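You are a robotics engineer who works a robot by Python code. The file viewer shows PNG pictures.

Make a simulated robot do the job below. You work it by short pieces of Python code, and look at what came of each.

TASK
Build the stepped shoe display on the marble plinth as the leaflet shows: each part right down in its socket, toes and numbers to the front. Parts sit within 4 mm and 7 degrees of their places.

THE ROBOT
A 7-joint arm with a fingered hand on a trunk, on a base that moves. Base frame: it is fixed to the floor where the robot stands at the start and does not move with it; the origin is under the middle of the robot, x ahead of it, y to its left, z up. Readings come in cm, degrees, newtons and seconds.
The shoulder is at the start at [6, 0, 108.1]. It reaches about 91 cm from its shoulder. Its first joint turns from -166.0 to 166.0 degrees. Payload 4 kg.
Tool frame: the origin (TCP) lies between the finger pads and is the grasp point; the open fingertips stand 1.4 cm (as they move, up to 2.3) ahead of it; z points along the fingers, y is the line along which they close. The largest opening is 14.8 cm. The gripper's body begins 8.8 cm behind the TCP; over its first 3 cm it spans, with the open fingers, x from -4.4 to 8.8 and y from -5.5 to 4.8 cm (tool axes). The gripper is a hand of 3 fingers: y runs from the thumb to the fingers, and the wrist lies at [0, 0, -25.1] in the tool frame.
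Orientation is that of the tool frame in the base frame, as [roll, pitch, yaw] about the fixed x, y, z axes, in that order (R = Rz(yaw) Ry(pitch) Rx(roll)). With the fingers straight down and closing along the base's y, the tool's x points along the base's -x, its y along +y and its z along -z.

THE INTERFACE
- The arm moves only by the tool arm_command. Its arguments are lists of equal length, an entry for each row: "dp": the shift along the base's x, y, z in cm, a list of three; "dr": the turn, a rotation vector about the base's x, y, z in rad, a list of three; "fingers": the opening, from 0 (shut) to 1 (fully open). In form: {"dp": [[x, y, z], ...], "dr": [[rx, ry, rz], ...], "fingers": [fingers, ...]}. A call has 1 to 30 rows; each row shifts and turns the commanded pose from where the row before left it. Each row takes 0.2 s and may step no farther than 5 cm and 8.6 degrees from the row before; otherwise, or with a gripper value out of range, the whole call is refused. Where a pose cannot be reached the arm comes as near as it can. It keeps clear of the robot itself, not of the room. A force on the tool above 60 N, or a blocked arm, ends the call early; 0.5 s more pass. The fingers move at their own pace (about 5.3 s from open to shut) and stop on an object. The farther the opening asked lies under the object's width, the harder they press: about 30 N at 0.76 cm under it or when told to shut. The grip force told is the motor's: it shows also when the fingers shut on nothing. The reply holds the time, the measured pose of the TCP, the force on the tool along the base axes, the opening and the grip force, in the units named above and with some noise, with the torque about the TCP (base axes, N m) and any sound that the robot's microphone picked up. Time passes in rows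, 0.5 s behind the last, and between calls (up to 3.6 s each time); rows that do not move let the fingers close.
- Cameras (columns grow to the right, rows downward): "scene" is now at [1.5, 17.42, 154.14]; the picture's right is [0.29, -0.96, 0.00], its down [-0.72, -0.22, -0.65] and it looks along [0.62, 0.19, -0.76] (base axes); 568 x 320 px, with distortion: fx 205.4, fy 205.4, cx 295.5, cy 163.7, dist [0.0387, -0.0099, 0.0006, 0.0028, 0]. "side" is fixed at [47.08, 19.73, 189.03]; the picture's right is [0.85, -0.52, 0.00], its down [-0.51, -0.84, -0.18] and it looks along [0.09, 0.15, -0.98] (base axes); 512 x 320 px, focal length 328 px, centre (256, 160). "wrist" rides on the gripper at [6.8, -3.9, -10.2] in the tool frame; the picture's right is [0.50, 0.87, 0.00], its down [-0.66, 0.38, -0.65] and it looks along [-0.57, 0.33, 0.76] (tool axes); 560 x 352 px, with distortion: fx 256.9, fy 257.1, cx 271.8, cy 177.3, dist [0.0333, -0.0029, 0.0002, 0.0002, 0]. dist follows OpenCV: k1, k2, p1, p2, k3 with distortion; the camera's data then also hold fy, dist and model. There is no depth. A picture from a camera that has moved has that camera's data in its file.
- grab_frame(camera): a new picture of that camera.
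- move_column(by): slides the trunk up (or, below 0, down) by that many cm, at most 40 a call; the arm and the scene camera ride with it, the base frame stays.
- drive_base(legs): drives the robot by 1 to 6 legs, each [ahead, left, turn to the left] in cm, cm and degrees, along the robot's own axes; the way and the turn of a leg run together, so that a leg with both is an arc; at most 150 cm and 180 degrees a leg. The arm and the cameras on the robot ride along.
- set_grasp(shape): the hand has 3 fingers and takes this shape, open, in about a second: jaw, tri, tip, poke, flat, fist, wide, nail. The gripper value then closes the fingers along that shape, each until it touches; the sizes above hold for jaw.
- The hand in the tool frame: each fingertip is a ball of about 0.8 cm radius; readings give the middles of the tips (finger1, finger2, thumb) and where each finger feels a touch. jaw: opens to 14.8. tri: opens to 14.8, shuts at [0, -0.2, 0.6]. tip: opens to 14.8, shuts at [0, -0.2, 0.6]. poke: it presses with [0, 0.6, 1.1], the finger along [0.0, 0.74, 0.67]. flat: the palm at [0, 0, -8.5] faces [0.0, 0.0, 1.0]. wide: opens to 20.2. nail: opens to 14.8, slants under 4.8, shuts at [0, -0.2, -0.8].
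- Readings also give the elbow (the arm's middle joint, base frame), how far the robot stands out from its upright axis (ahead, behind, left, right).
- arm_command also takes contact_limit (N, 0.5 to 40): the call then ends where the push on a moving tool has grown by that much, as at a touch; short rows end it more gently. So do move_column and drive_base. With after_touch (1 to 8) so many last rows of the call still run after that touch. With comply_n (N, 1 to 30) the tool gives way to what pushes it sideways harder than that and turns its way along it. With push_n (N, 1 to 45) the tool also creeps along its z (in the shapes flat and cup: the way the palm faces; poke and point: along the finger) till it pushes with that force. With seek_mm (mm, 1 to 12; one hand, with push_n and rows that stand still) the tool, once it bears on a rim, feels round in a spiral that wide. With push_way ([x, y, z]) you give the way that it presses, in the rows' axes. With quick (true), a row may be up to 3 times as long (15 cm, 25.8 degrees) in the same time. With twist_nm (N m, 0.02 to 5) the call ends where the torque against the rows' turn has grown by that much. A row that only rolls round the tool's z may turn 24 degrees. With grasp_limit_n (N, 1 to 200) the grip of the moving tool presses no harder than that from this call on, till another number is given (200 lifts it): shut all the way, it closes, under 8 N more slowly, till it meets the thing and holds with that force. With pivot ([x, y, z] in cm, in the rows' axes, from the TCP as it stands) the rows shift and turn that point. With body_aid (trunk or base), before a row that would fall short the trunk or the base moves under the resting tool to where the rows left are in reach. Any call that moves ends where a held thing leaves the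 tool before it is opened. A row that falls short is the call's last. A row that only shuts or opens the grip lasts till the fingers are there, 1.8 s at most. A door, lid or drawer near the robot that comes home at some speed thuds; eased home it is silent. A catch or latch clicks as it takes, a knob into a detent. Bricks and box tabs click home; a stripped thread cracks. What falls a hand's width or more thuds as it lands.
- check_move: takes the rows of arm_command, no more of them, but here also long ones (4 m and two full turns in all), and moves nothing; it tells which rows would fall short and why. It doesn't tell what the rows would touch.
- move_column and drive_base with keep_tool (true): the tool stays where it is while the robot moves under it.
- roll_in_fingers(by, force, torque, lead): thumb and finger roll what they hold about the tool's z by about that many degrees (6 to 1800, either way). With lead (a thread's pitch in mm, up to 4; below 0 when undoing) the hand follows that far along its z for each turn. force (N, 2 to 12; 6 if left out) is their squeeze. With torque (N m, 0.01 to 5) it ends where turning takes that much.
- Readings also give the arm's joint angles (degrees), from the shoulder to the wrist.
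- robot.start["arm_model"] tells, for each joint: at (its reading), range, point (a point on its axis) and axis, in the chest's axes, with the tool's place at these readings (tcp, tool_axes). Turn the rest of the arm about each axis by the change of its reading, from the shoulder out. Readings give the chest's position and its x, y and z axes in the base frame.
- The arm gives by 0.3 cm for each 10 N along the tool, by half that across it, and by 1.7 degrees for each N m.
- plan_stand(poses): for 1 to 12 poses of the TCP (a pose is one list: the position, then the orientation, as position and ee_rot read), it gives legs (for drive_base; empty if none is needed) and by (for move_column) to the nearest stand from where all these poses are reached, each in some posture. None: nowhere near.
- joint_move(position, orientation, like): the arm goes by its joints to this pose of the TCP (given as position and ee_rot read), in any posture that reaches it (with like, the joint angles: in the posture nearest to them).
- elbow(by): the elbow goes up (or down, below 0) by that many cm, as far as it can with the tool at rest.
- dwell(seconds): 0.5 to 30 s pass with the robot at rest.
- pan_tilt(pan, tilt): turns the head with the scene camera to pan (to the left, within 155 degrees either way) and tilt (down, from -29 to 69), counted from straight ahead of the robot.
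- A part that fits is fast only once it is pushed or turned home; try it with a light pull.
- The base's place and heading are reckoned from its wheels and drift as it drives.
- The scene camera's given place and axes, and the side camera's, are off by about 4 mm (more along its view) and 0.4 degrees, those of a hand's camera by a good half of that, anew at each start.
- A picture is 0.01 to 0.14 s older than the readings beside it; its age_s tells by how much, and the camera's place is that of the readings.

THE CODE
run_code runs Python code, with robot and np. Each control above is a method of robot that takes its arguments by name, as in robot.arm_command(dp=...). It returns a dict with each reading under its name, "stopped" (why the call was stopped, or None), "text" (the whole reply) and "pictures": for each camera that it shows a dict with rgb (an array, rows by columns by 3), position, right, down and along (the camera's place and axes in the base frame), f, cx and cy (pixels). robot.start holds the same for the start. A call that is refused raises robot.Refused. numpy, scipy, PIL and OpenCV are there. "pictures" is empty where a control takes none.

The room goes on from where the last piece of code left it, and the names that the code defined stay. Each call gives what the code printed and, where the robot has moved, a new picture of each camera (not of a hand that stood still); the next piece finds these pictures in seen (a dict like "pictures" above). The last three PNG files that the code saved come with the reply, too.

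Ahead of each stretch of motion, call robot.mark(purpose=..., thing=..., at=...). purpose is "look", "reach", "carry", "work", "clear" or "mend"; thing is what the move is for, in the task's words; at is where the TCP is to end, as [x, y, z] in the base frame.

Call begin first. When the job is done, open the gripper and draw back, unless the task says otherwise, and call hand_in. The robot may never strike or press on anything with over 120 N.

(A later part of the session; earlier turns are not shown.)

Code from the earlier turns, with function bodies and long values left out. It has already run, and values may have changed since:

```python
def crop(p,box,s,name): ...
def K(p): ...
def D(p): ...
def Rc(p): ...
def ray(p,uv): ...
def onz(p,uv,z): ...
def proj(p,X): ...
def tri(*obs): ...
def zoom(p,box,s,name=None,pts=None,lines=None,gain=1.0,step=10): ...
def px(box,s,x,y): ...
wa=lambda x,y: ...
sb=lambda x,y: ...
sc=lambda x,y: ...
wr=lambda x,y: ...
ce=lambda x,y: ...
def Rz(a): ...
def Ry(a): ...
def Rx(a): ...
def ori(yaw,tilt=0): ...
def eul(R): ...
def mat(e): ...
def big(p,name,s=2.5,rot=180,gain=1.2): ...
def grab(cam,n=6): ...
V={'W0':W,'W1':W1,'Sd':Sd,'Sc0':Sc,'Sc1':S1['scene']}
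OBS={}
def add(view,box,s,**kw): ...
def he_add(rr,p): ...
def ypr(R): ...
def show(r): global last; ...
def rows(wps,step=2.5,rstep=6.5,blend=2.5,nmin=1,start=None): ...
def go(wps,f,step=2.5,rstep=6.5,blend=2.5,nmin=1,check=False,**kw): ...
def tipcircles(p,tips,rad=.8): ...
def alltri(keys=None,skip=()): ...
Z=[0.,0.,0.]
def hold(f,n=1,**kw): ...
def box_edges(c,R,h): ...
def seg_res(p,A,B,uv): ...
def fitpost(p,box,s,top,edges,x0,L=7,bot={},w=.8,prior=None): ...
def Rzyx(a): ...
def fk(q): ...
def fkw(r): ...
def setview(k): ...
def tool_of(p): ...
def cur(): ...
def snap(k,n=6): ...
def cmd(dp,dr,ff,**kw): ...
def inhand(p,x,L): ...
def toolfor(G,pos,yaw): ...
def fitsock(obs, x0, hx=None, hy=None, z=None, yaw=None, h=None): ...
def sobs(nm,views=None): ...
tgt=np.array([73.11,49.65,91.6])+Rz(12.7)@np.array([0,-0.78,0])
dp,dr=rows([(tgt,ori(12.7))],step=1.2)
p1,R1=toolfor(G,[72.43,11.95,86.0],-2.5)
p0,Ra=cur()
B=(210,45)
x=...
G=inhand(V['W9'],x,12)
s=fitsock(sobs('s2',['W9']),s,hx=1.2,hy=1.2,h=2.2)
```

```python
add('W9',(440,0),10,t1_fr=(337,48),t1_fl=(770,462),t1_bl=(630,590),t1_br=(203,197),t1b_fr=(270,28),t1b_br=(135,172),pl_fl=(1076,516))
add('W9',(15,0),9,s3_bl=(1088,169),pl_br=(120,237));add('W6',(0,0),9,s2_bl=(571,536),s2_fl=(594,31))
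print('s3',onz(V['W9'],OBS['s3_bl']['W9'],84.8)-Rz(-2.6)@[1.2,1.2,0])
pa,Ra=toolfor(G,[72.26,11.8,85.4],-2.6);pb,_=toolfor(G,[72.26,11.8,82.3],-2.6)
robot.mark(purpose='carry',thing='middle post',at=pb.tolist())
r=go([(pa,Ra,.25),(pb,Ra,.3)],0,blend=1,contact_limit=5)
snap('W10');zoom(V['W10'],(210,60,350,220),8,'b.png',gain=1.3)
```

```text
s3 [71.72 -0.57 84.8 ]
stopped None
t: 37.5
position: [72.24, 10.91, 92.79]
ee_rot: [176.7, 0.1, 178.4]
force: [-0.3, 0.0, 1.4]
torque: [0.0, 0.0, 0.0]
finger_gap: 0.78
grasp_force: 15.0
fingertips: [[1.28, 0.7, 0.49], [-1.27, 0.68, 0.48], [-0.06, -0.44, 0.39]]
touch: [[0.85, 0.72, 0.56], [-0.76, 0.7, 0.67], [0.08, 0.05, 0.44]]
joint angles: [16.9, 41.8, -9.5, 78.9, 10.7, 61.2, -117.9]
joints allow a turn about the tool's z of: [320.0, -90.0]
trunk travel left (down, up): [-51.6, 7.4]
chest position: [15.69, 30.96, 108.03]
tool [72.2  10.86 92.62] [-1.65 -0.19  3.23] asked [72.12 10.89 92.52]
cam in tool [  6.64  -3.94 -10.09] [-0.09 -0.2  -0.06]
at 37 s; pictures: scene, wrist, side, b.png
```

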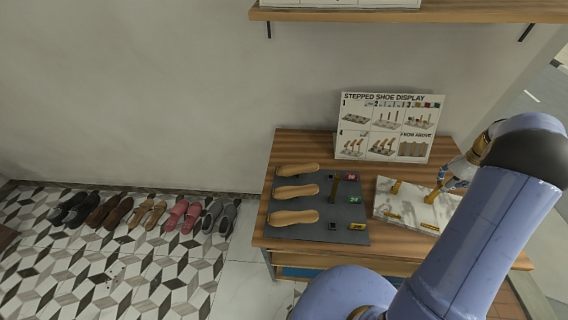

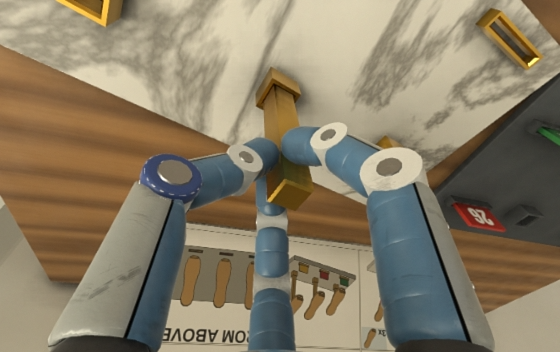

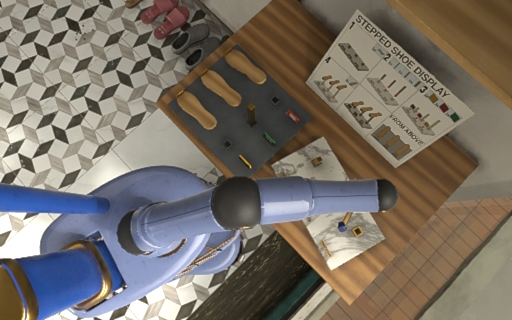

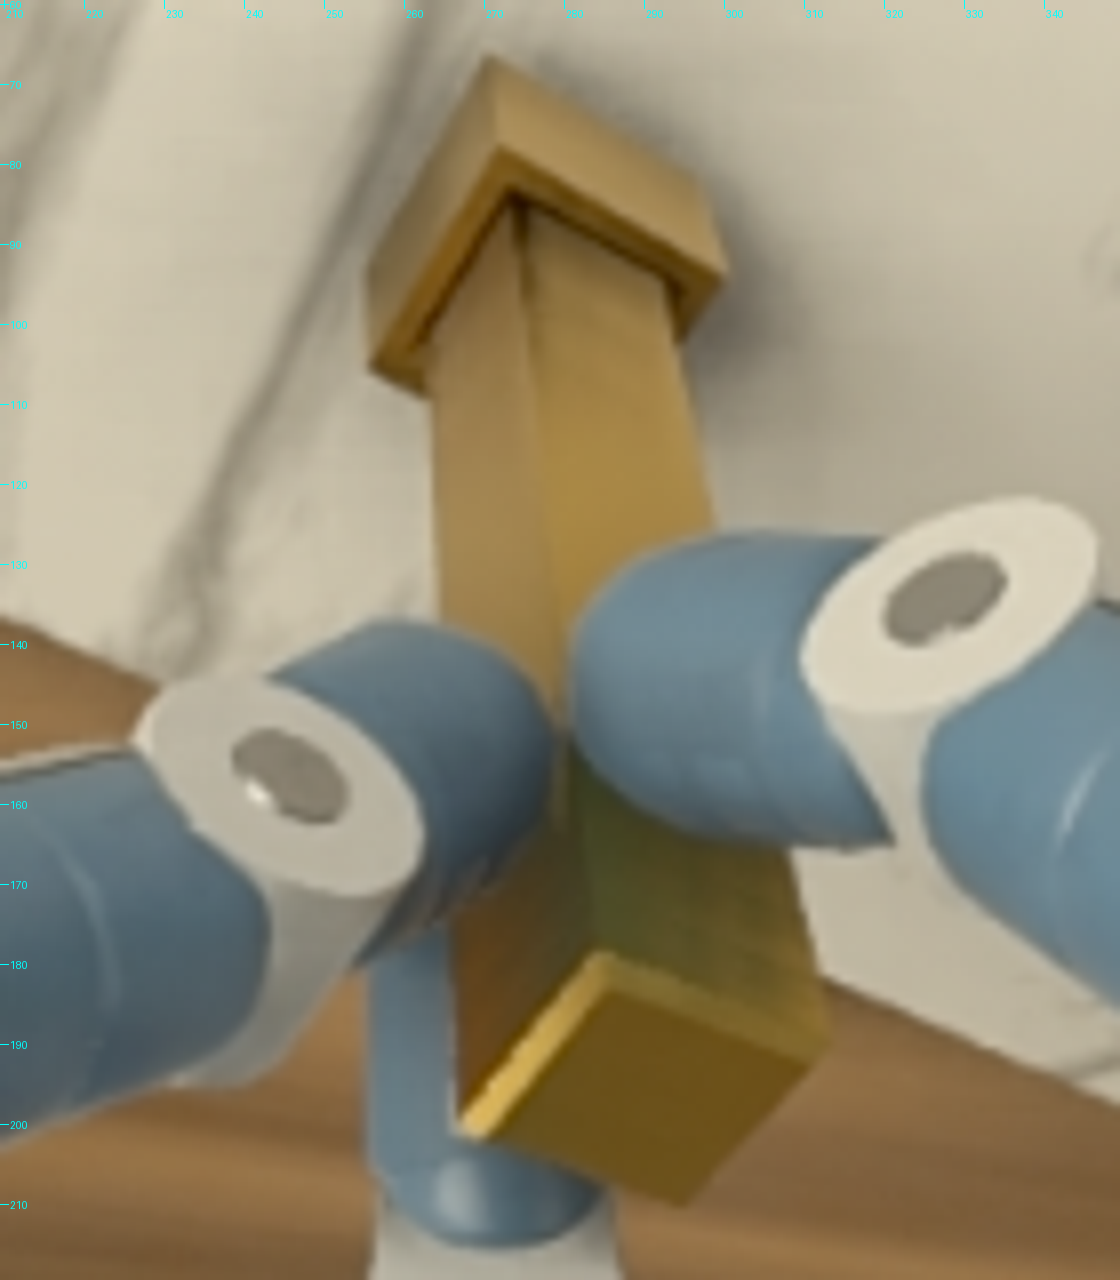

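```python
p0,Ra=cur()
robot.mark(purpose='work',thing='middle post',at=(p0-[0,0,.15]).tolist())
r=cmd([[0,0,-.15]],[Z],[0])
if r['force'][2]>3:
    robot.mark(purpose='clear',thing='middle post',at=(p0+[0,0,5]).tolist())
    r=hold(0.26,1); p0,Ra=cur()
    pm=np.array([62.35,47.3,101.1])+Rz(12.6)@np.array([0,-.78,0])
    robot.mark(purpose='reach',thing='tall post',at=pm.tolist())
    r=go([(p0+[0,0.2,4],None,1.6),(p0+[-0.5,2,9],ori(1)),(pm+[0.5,-3,2.5],ori(12.6)),(pm,None,1.5)],0.26,step=3)
    snap('W11');big(V['W11'],'a.png');zoom(V['W11'],(210,20,350,170),8,'b.png',gain=1.5)
```

```text
stopped None
t: 37.7
position: [72.24, 10.91, 92.77]
ee_rot: [176.7, 0.1, 178.4]
force: [-0.1, -0.5, 1.9]
torque: [0.06, 0.02, 0.03]
finger_gap: 0.78
grasp_force: 15.0
fingertips: [[1.28, 0.7, 0.49], [-1.27, 0.68, 0.48], [-0.06, -0.44, 0.39]]
touch: [[0.9, 0.78, 0.53], [-0.76, 0.69, 0.5], [0.0, 0.14, 0.51]]
joint angles: [16.9, 41.9, -9.4, 78.9, 10.7, 61.2, -117.9]
joints allow a turn about the tool's z of: [320.0, -90.0]
trunk travel left (down, up): [-51.6, 7.4]
chest position: [15.69, 30.96, 108.03]
tool [72.2  10.95 92.52] [-1.57 -0.11  3.32] asked [72.2  10.86 92.47]
at 38 s; pictures: scene, wrist, side
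```

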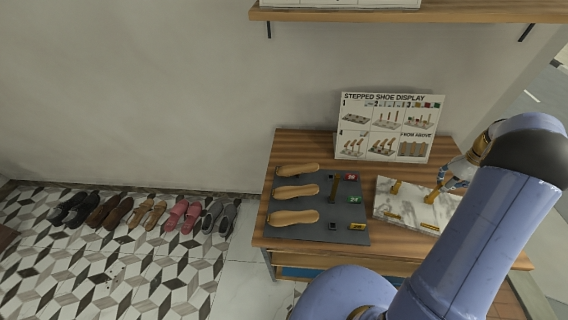

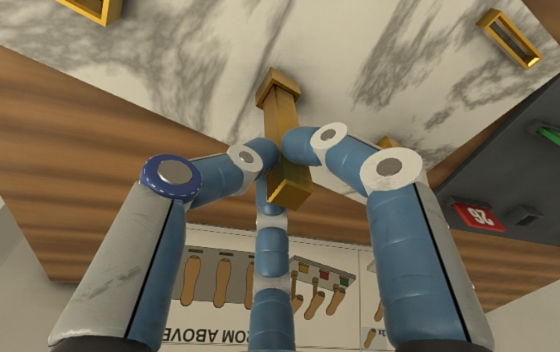

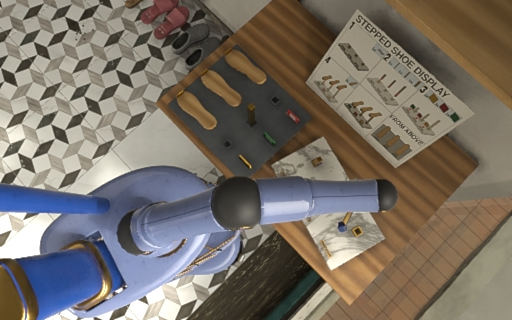

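```python
r=robot.dwell(seconds=0.5);show(r);print(cur()[0])
snap('W10b');zoom(V['W10b'],(210,60,350,220),8,'b.png',gain=1.3)
```

```text
stopped None
t: 38.2
position: [72.24, 10.91, 92.77]
ee_rot: [176.7, 0.1, 178.4]
force: [0.8, -0.4, 3.7]
mean force: [-0.19, 0.41, 2.72]
torque: [0.01, 0.02, -0.02]
finger_gap: 0.79
grasp_force: 15.0
fingertips: [[1.28, 0.7, 0.49], [-1.27, 0.68, 0.48], [-0.06, -0.44, 0.39]]
touch: [[0.82, 0.73, 0.53], [-0.8, 0.71, 0.46], [0.0, 0.12, 0.41]]
joint angles: [16.9, 41.9, -9.4, 78.9, 10.7, 61.2, -118.0]
trunk travel left (down, up): [-51.6, 7.4]
chest position: [15.68, 30.96, 108.03]
[72.2  10.95 92.53]
cam in tool [  6.67  -3.99 -10.17] [-0.04 -0.01 -0.12]
at 38 s; pictures: scene, wrist, side, b.png
```

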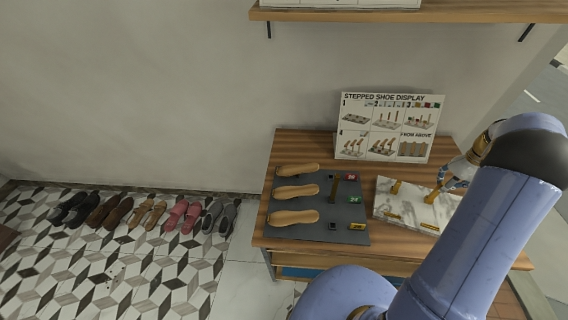

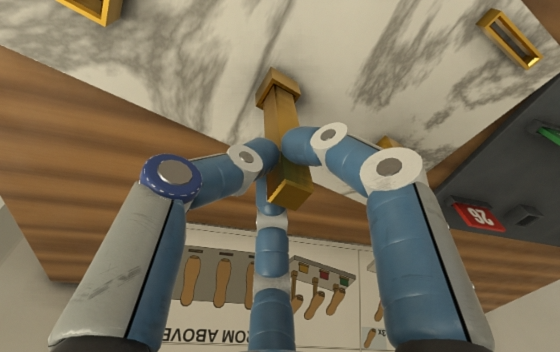

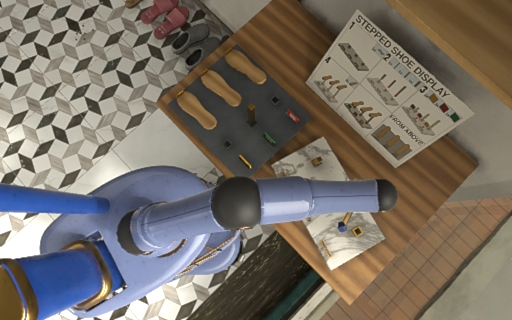

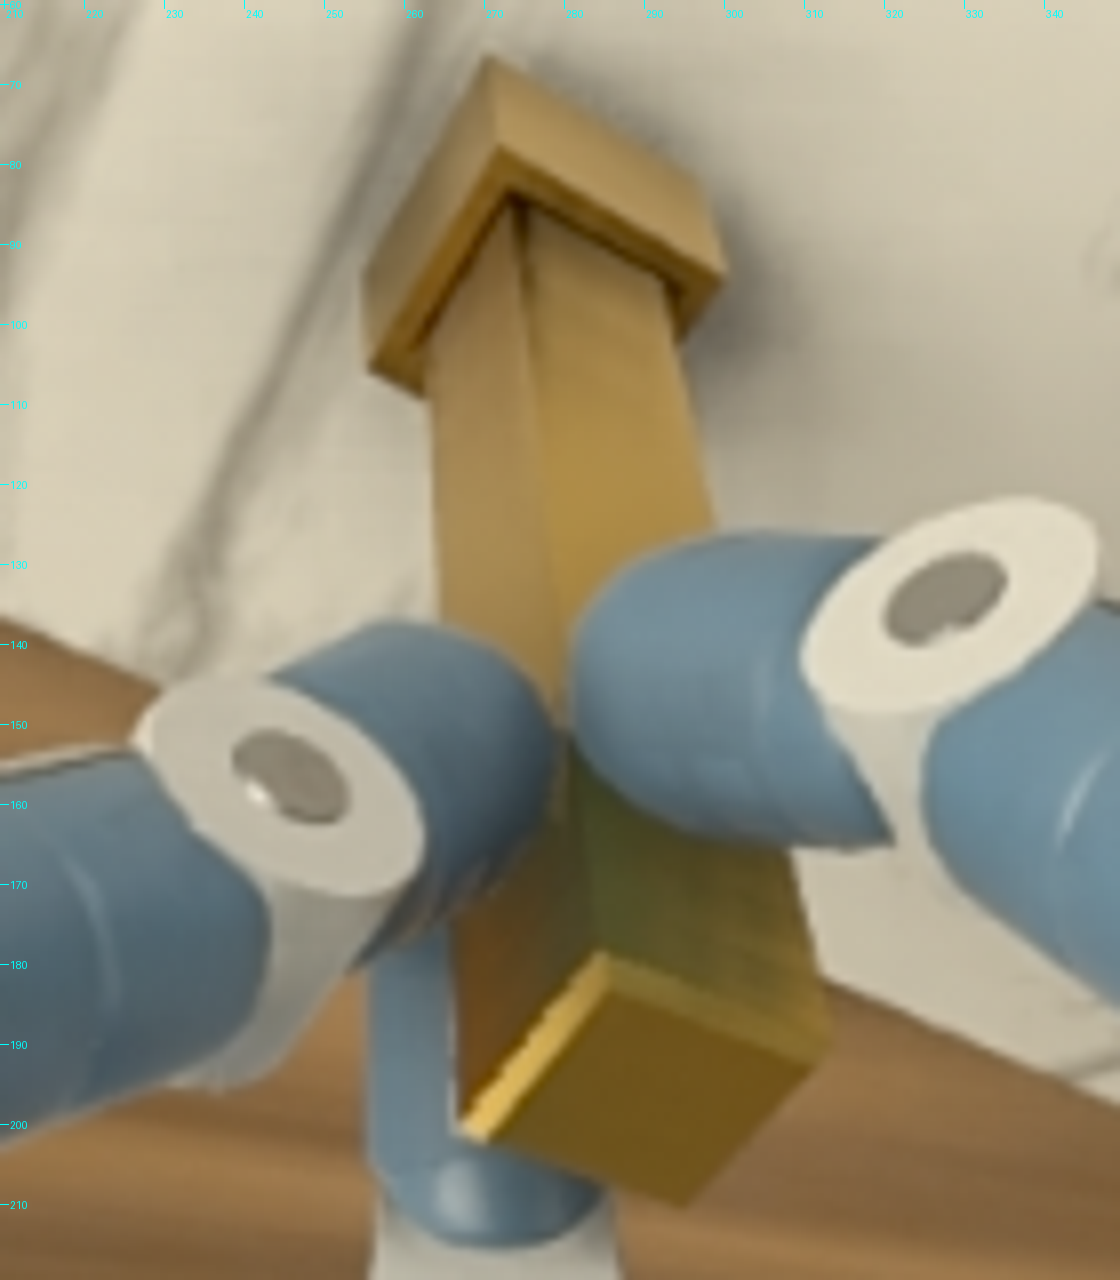

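```python
p0,Ra=cur()
robot.mark(purpose='clear',thing='middle post',at=(p0+[0,0,5]).tolist())
r=hold(0.26,1); p0,Ra=cur()
pm=np.array([62.35,47.3,101.1])+Rz(12.6)@np.array([0,-.78,0])
robot.mark(purpose='reach',thing='tall post',at=pm.tolist())
r=go([(p0+[0,0.2,4],None,1.6),(p0+[-0.5,2,9],ori(1)),(pm+[0.5,-3,2.5],ori(12.6)),(pm,None,1.5)],0.26,step=3)
snap('W11');big(V['W11'],'a.png');zoom(V['W11'],(210,20,350,170),8,'b.png',gain=1.5)
```

```text
stopped None
t: 39.6
position: [72.26, 10.95, 92.46]
ee_rot: [176.7, 0.1, 178.4]
force: [0.3, -0.3, 0.4]
mean force: [-0.11, -0.35, 1.36]
torque: [0.02, 0.01, 0.02]
finger_gap: 3.98
grasp_force: 0.1
fingertips: [[2.36, 1.32, 0.59], [-2.39, 1.35, 0.43], [0.04, -2.69, 0.54]]
joint angles: [16.9, 42.0, -9.4, 79.0, 10.7, 61.0, -118.0]
joints allow a turn about the tool's z of: [320.0, -90.0]
trunk travel left (down, up): [-51.6, 7.4]
chest position: [15.7, 30.96, 108.03]
tool [72.2  10.94 92.37] [-1.5  -0.1   3.29] asked [72.2  10.95 92.53]
stopped None
t: 44.1
position: [62.59, 46.56, 101.15]
ee_rot: [179.6, -0.3, -167.6]
force: [0.5, 0.9, 0.9]
torque: [0.06, 0.03, 0.03]
finger_gap: 3.98
grasp_force: 0.1
fingertips: [[2.33, 1.42, 0.62], [-2.39, 1.35, 0.43], [0.04, -2.69, 0.54]]
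joint angles: [-19.8, 18.0, 1.4, 101.5, -0.1, 60.7, -81.3]
joints allow a turn about the tool's z of: [300.0, -100.0]
trunk travel left (down, up): [-51.6, 7.4]
chest position: [15.7, 30.98, 108.05]
tool [ 62.54  46.6  101.13] [12.3   0.24  0.31] asked [ 62.52  46.54 101.1 ]
cam in tool [  6.72  -4.05 -10.09] [-0.02 -0.04  0.14]
at 44 s; pictures: scene, wrist, side, a.png, b.png
```

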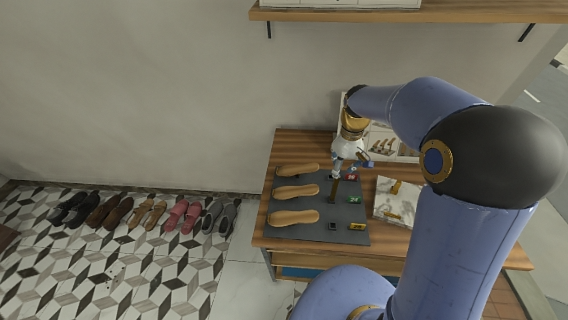

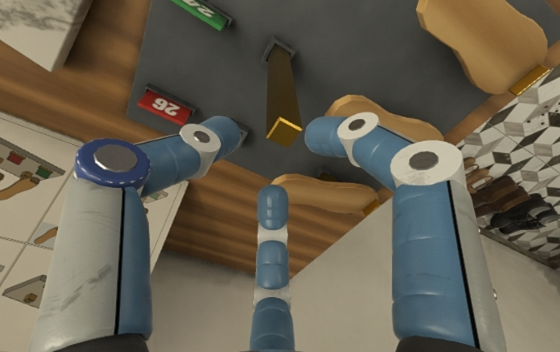

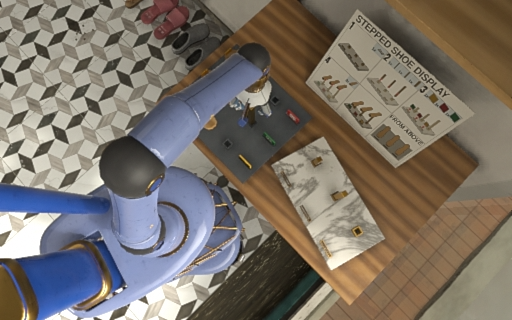

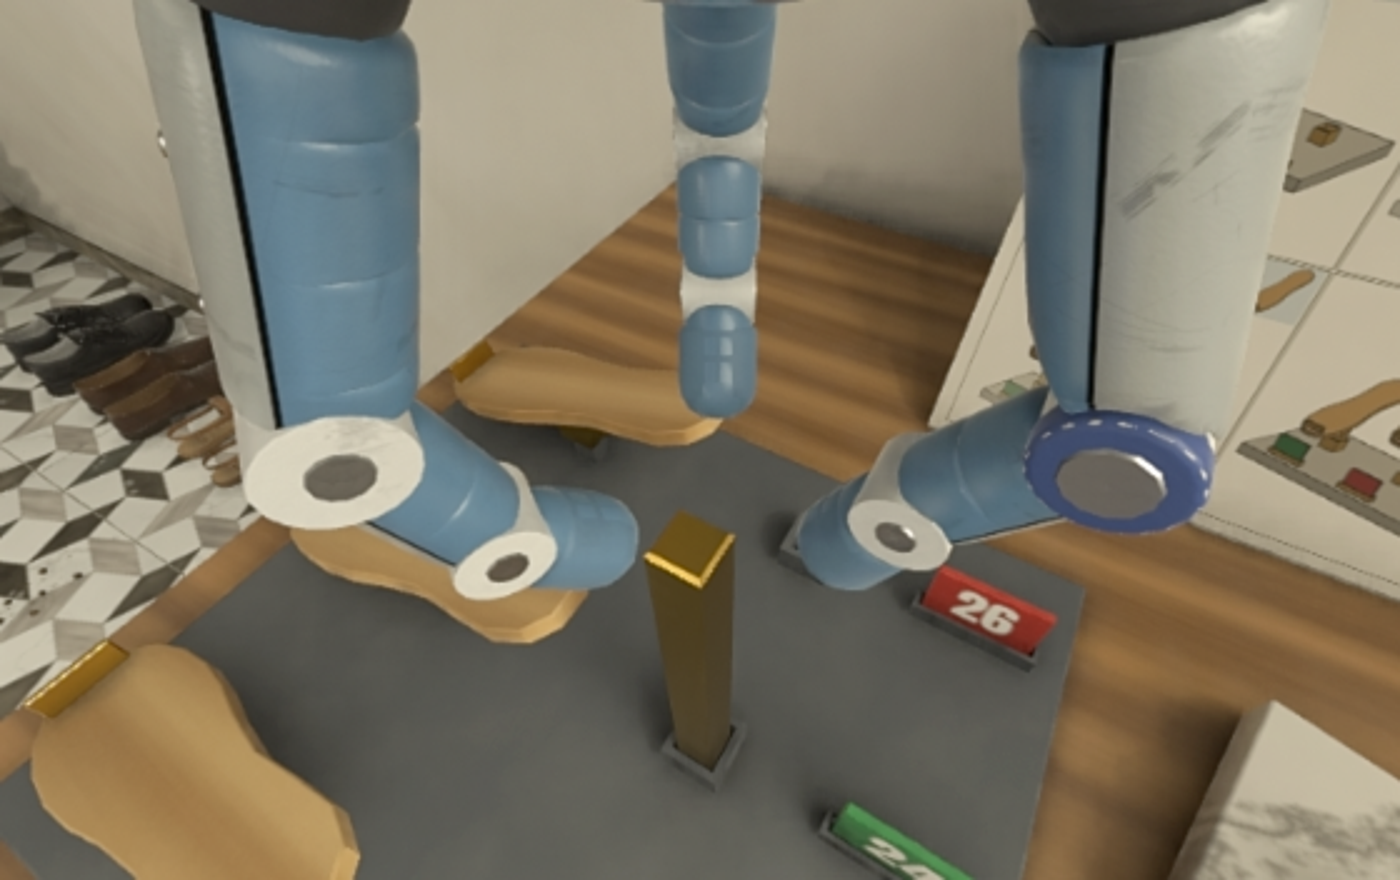

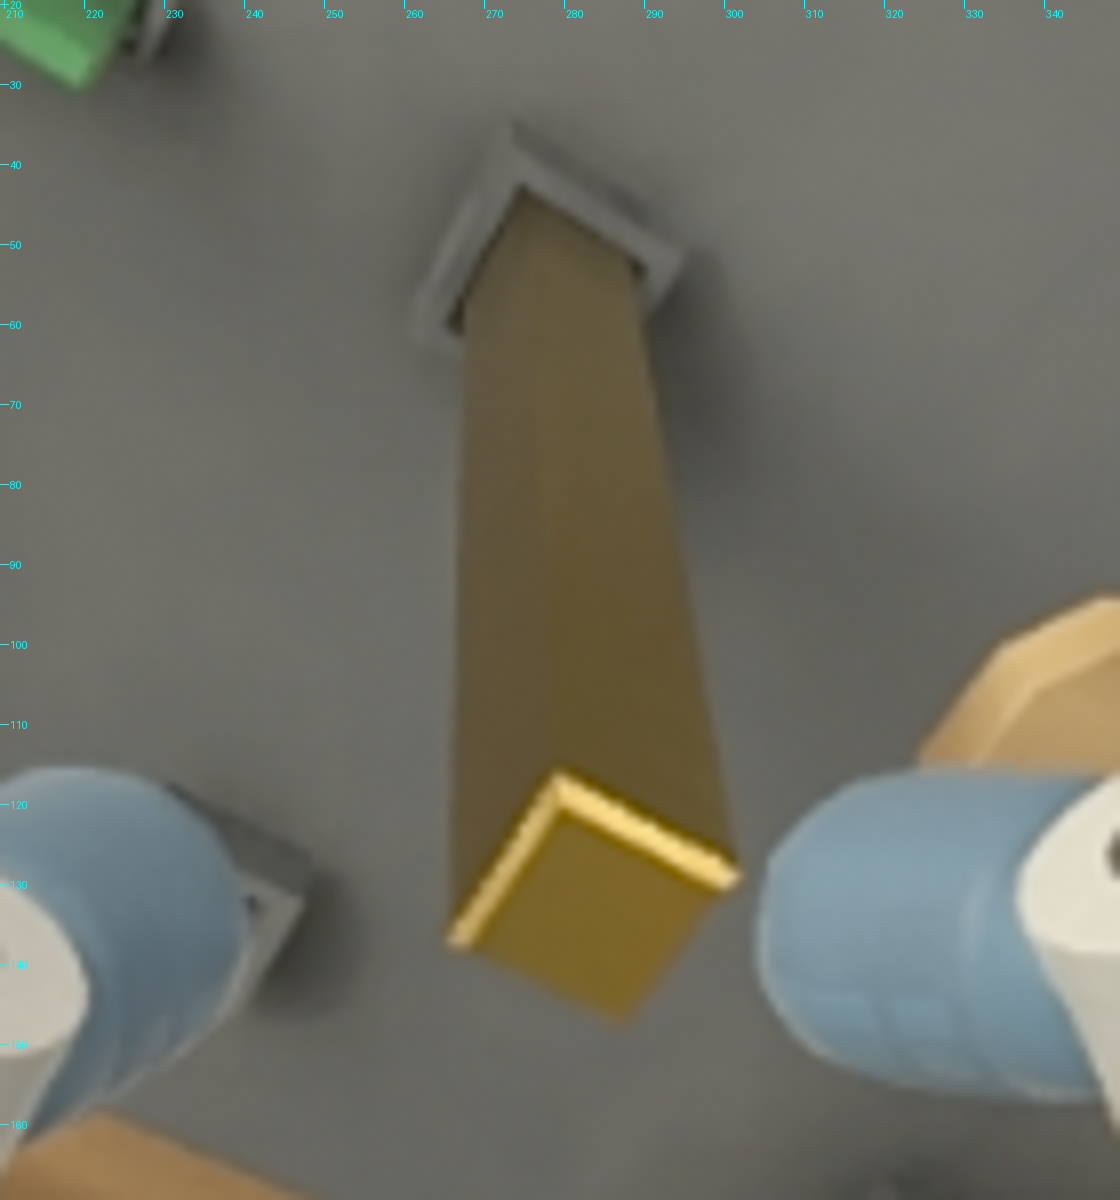

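```python
B=(210,20)
x=fitpost(V['W11'],B,8,dict(fr=(557,770),fl=(744,876),bl=(627,1027),br=(445,941)),dict(fl=[(645,320),(692,580)],br=[(464,350),(456,620)]),np.array([62.3,47.3,98,13,0,0.]),L=17,prior=lambda x,R:[(x[2]-98)*4,x[4]*2,x[5]*2])
t,R=cur();print(R.T@(x[:3]-t)); add('W11',B,8,gr_bl=(82,92))
assert np.linalg.norm(x[:3]-[62.35,47.3,98])<.5
tgt=np.array([x[0],x[1],96.4])+Rz(12.7)@np.array([0,-0.8,0])
robot.mark(purpose='reach',thing='tall post',at=tgt.tolist())
dp,dr=rows([(tgt,ori(12.7))],step=1.2)
r=cmd(dp+[Z]*3,dr+[Z]*3,[0.21]*len(dp)+[0]*3)
snap('W12');zoom(V['W12'],(210,40,350,220),7,'b.png',gain=1.7)
```

```text
fit [62.18 47.23 98.05 11.8   0.09  0.1 ] sd [0.03 0.04 0.08 0.64 0.17 0.14] res [ 0.16  0.26 -0.05 -0.42 -0.18  0.25  0.25 -0.15  0.12  0.16  0.04 -0.01  0.18  0.19  0.21]
[0.21 0.68 3.09]
stopped None
t: 47.8
position: [62.35, 46.42, 96.44]
ee_rot: [-179.9, -0.2, -167.2]
force: [0.1, 0.1, 0.0]
mean force: [0.08, 0.02, 0.02]
torque: [0.01, 0.01, 0.01]
finger_gap: 0.97
grasp_force: 15.0
fingertips: [[1.25, 0.53, 0.49], [-1.43, 0.71, 0.47], [-0.03, -0.51, 0.46]]
touch: [[0.71, 0.58, 0.54], [-0.98, 0.67, 0.48], [0.02, 0.04, 0.4]]
joint angles: [-22.1, 21.3, -1.2, 105.9, 0.4, 53.0, -82.3]
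joints allow a turn about the tool's z of: [300.0, -140.0]
trunk travel left (down, up): [-51.6, 7.4]
chest position: [15.7, 30.97, 108.0]
tool [62.36 46.44 96.34] [12.86  0.18 -0.14] asked [62.35 46.45 96.4 ]
cam in tool [  6.74  -3.96 -10.29] [-0.01  0.06  0.02]
at 48 s; pictures: scene, wrist, side, b.png
```

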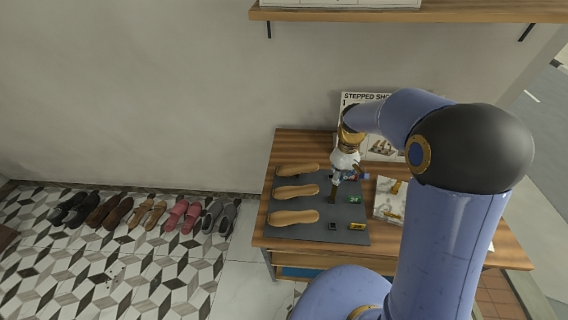

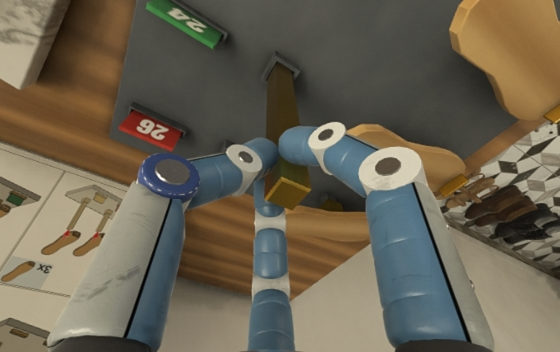

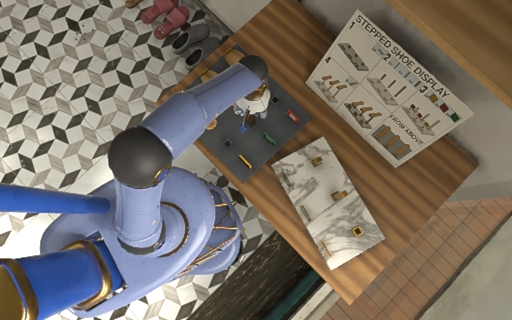

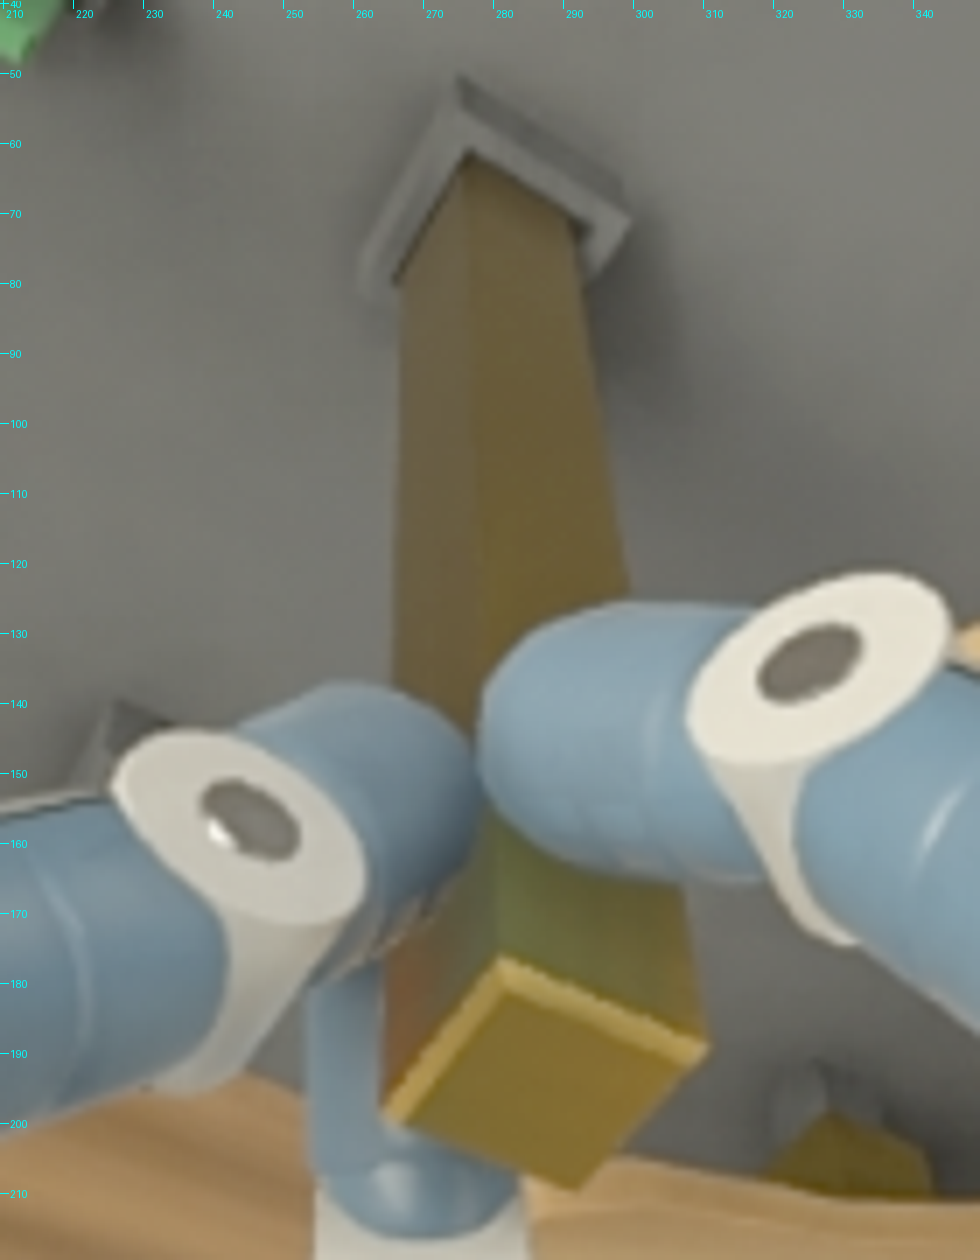

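```python
B=(210,40)
x=fitpost(V['W12'],B,7,dict(fr=(503,956),fl=(711,1044),bl=(576,1193),br=(379,1113)),dict(fl=[(580,270),(630,585)],br=[(400,320),(391,680)]),np.array([62.3,47.3,98,13,0,0.]),L=17)
G=inhand(V['W12'],x,17)
p1,R1=toolfor(G,[71.7,-0.65,86.0],-2.6);p0,Ra=cur();print(p1,ypr(R1))
wp=[(p0+[0,0,4],None,1.3),(p0+[0,-1.5,8.5],None,2.2),([65,10,104.5],R1),(p1+[-0.5,1,2.5],R1),(p1,R1,1.5)]
go(wp,0,step=3,check=True)
robot.mark(purpose='carry',thing='tall post',at=p1.tolist())
r=go(wp,0,step=3)
snap('W13');big(V['W13'],'a.png');zoom(V['W13'],(230,35,330,220),8,'b.png',gain=1.3)
```

```text
fit [62.28 47.31 98.03 12.93  0.11 -0.41] sd [0.04 0.05 0.07 0.54 0.47 0.34] res [-0.21 -0.1   0.03  0.52  0.28 -0.27 -0.09 -0.16  0.27 -0.2  -0.1   0.05]
bottom world [62.28 47.18 81.03] in tool [-0.13  0.78 15.3 ]
[ 71.54  -1.5  101.3 ] [-2.67  0.06  0.27]
26 every row is in reach
fingertips at the last pose, as now bent (base frame): [[70.5, -0.9, 100.9], [73.1, -0.8, 100.9], [71.6, -1.9, 101.0]]
stopped None
t: 53.5
position: [71.53, -1.4, 101.35]
ee_rot: [179.9, -0.1, 177.5]
force: [-0.3, 0.1, 0.0]
torque: [-0.01, 0.0, 0.02]
finger_gap: 0.85
grasp_force: 15.1
fingertips: [[1.18, 0.57, 0.54], [-1.35, 0.64, 0.52], [-0.03, -0.51, 0.46]]
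touch: [[0.69, 0.65, 0.51], [-0.93, 0.63, 0.5], [-0.04, 0.1, 0.4]]
joint angles: [25.6, 47.2, -15.9, 53.9, 11.8, 80.3, -126.2]
joints allow a turn about the tool's z of: [320.0, -50.0]
trunk travel left (down, up): [-51.6, 7.4]
chest position: [15.7, 30.96, 108.03]
tool [ 71.42  -1.48 101.3 ] [-2.57  0.04  0.07] asked [ 71.54  -1.5  101.3 ]
cam in tool [  6.64  -4.03 -10.28] [ 0.03 -0.08 -0.02]
at 53 s; pictures: scene, wrist, side, a.png, b.png
```

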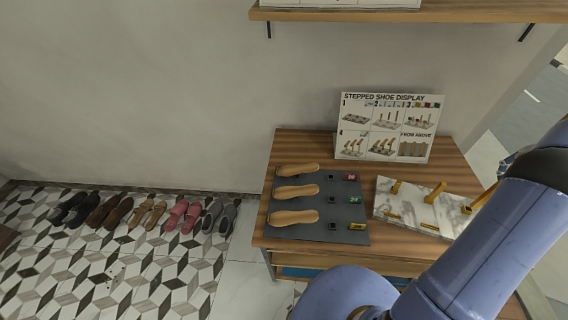

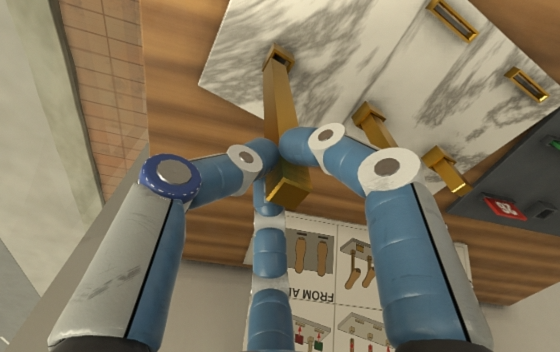

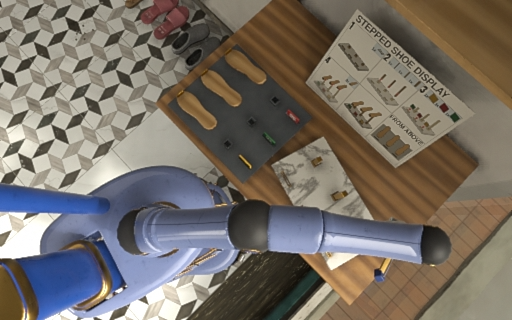

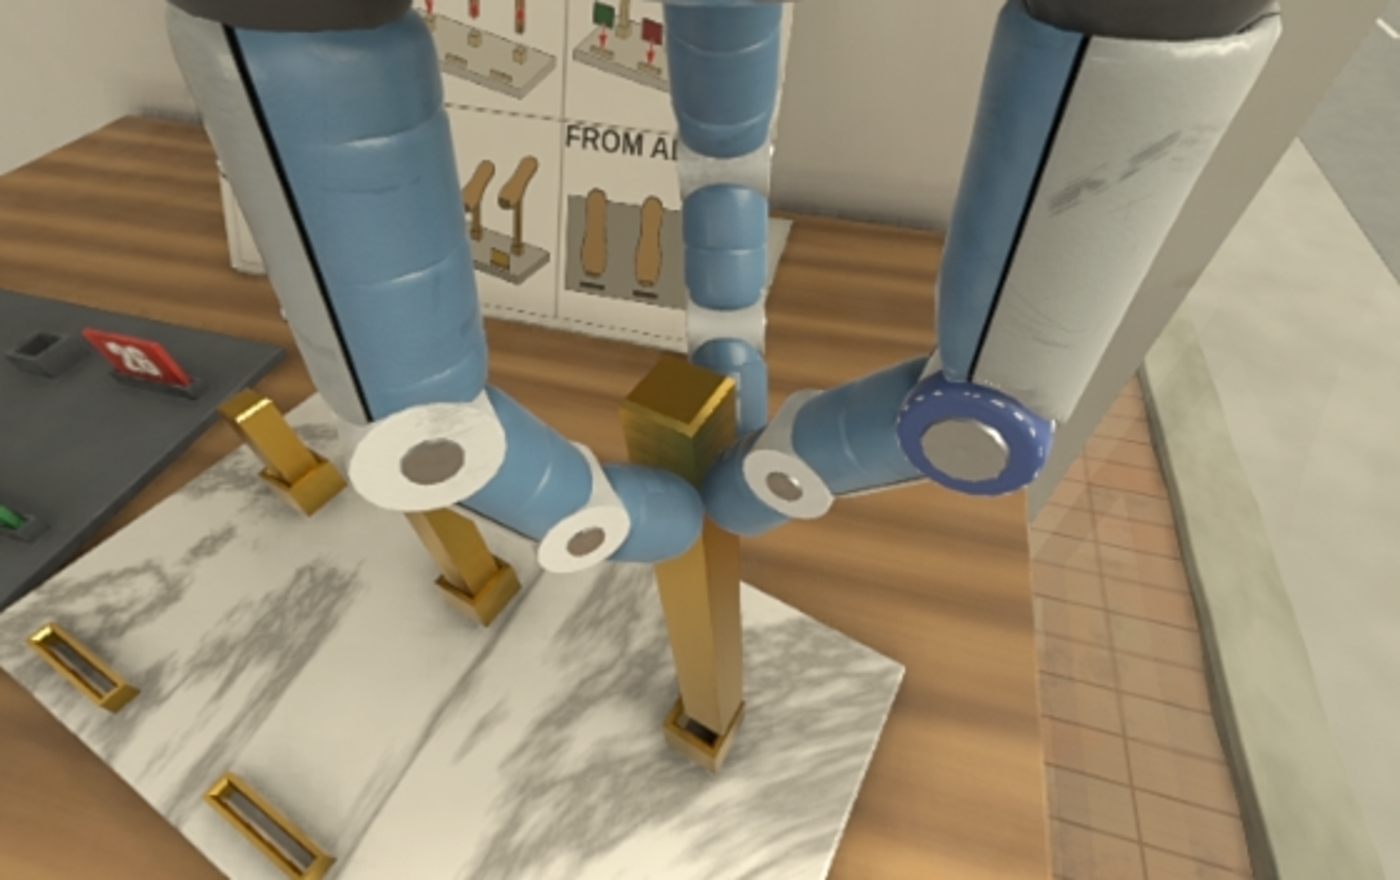

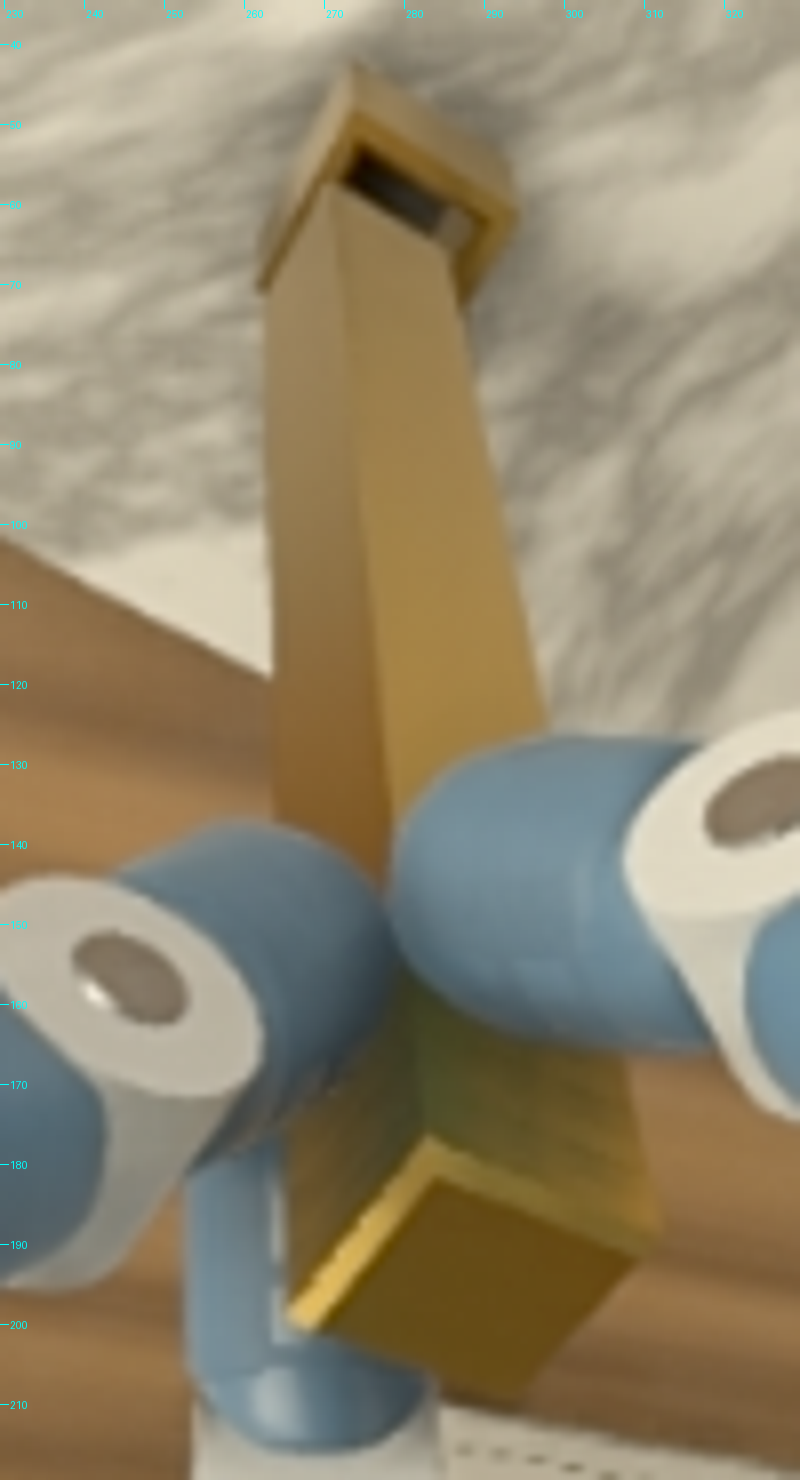

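```python
B=(230,35)
x=fitpost(V['W13'],B,8,dict(fr=(428,1136),fl=(664,1234),bl=(510,1402),br=(284,1315)),dict(fl=[(548,720),(625,1060)],br=[(272,670),(281,1200)],fr=[(391,810)]),np.array([71.6,-.6,103,-2,0,-1.]),L=17,bot=dict(fr=(330,181),br=(264,295),fl=(452,254)))
G=inhand(V['W13'],x,17)
add('W13',B,8,s3_fr=(355,108),s3_fl=(523,210),s3_br=(255,286),s3b_fr=(355,58))
s=fitsock(sobs('s3',['W13']),np.array([71.7,-.6,84.8,-2.3,1.2,1.2,2.2]),z=84.75)
s=fitsock(sobs('s3',['W13']),s,hx=1.2,hy=1.2,h=2.2)
zoom(V['W13'],(410,0,560,115),9,'a.png',gain=1.2)
```

```text
fit [ 71.57  -0.55 102.98  -2.98  -0.71  -1.75] sd [0.05 0.03 0.06 0.45 0.13 0.11] res [-0.11 -0.14 -0.1   0.3  -0.08 -0.09 -0.07 -0.02  0.21 -0.34  0.09  0.87 -0.51 -0.48 -0.22  0.08  0.05 -0.04 -0.43]
bottom world [71.75 -1.08 85.99] in tool [-0.33  0.39 15.31]
sock [71.66 -0.66 84.75 -2.89  1.21  1.19  2.12] res [ 0.01 -0.39 -0.16  0.26  0.28  0.15 -0.13  0.  ]
sock [71.66 -0.65 84.7  -2.7   1.2   1.2   2.2 ] res [-0.08 -0.3  -0.1   0.34  0.39  0.07 -0.21 -0.1 ]
at 53 s; pictures: a.png
```

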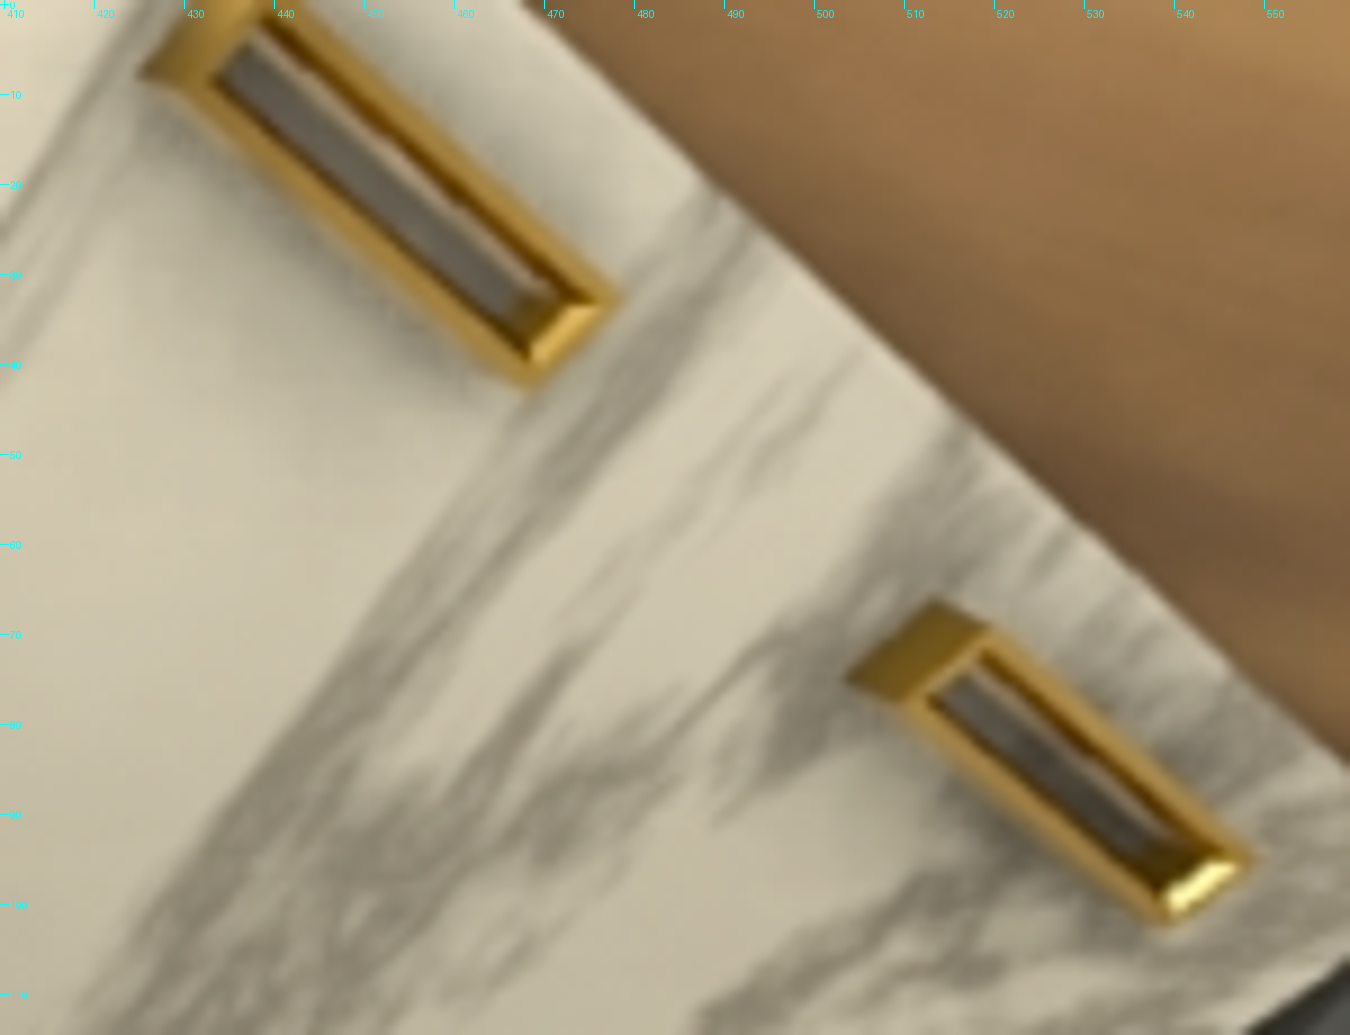

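```python
add('W13',(410,0),9,t2_fl=(625,300),t2_bl=(528,393),t2_br=(177,86),t1_fr=(992,626),t1_br=(895,700),t1_fl=(1261,859),t1_bl=(1166,930))
pa,Ra=toolfor(G,[71.66,-0.66,85.4],-2.8);pb,_=toolfor(G,[71.66,-0.66,82.15],-2.8)
robot.mark(purpose='carry',thing='tall post',at=pb.tolist())
dp,dr=rows([(pa,Ra,.25),(pb,Ra,.3)],blend=1)
r=cmd(dp+[Z]*2,dr+[Z]*2,[0]*(len(dp)+2),contact_limit=6)
snap('W14');zoom(V['W14'],(230,45,330,220),7,'b.png',gain=1.3)
```

```text
stopped None
t: 57.0
position: [71.68, -1.55, 97.79]
ee_rot: [178.0, -0.2, 177.5]
force: [-0.5, 0.4, 3.4]
mean force: [-0.38, 0.0, 2.36]
torque: [0.02, 0.02, 0.03]
finger_gap: 0.85
grasp_force: 15.0
fingertips: [[1.18, 0.57, 0.54], [-1.35, 0.64, 0.52], [-0.03, -0.51, 0.46]]
touch: [[0.66, 0.58, 0.45], [-0.89, 0.58, 0.48], [0.03, 0.14, 0.39]]
joint angles: [26.8, 49.8, -14.5, 55.4, 12.9, 77.3, -127.1]
joints allow a turn about the tool's z of: [320.0, -50.0]
trunk travel left (down, up): [-51.6, 7.4]
chest position: [15.68, 30.96, 108.03]
tool [71.6  -1.56 97.67] [-2.5   0.14  1.98] asked [71.49 -1.54 97.44]
cam in tool [  6.62  -4.03 -10.31] [-0.03 -0.03 -0.07]
at 57 s; pictures: scene, wrist, side, b.png
```

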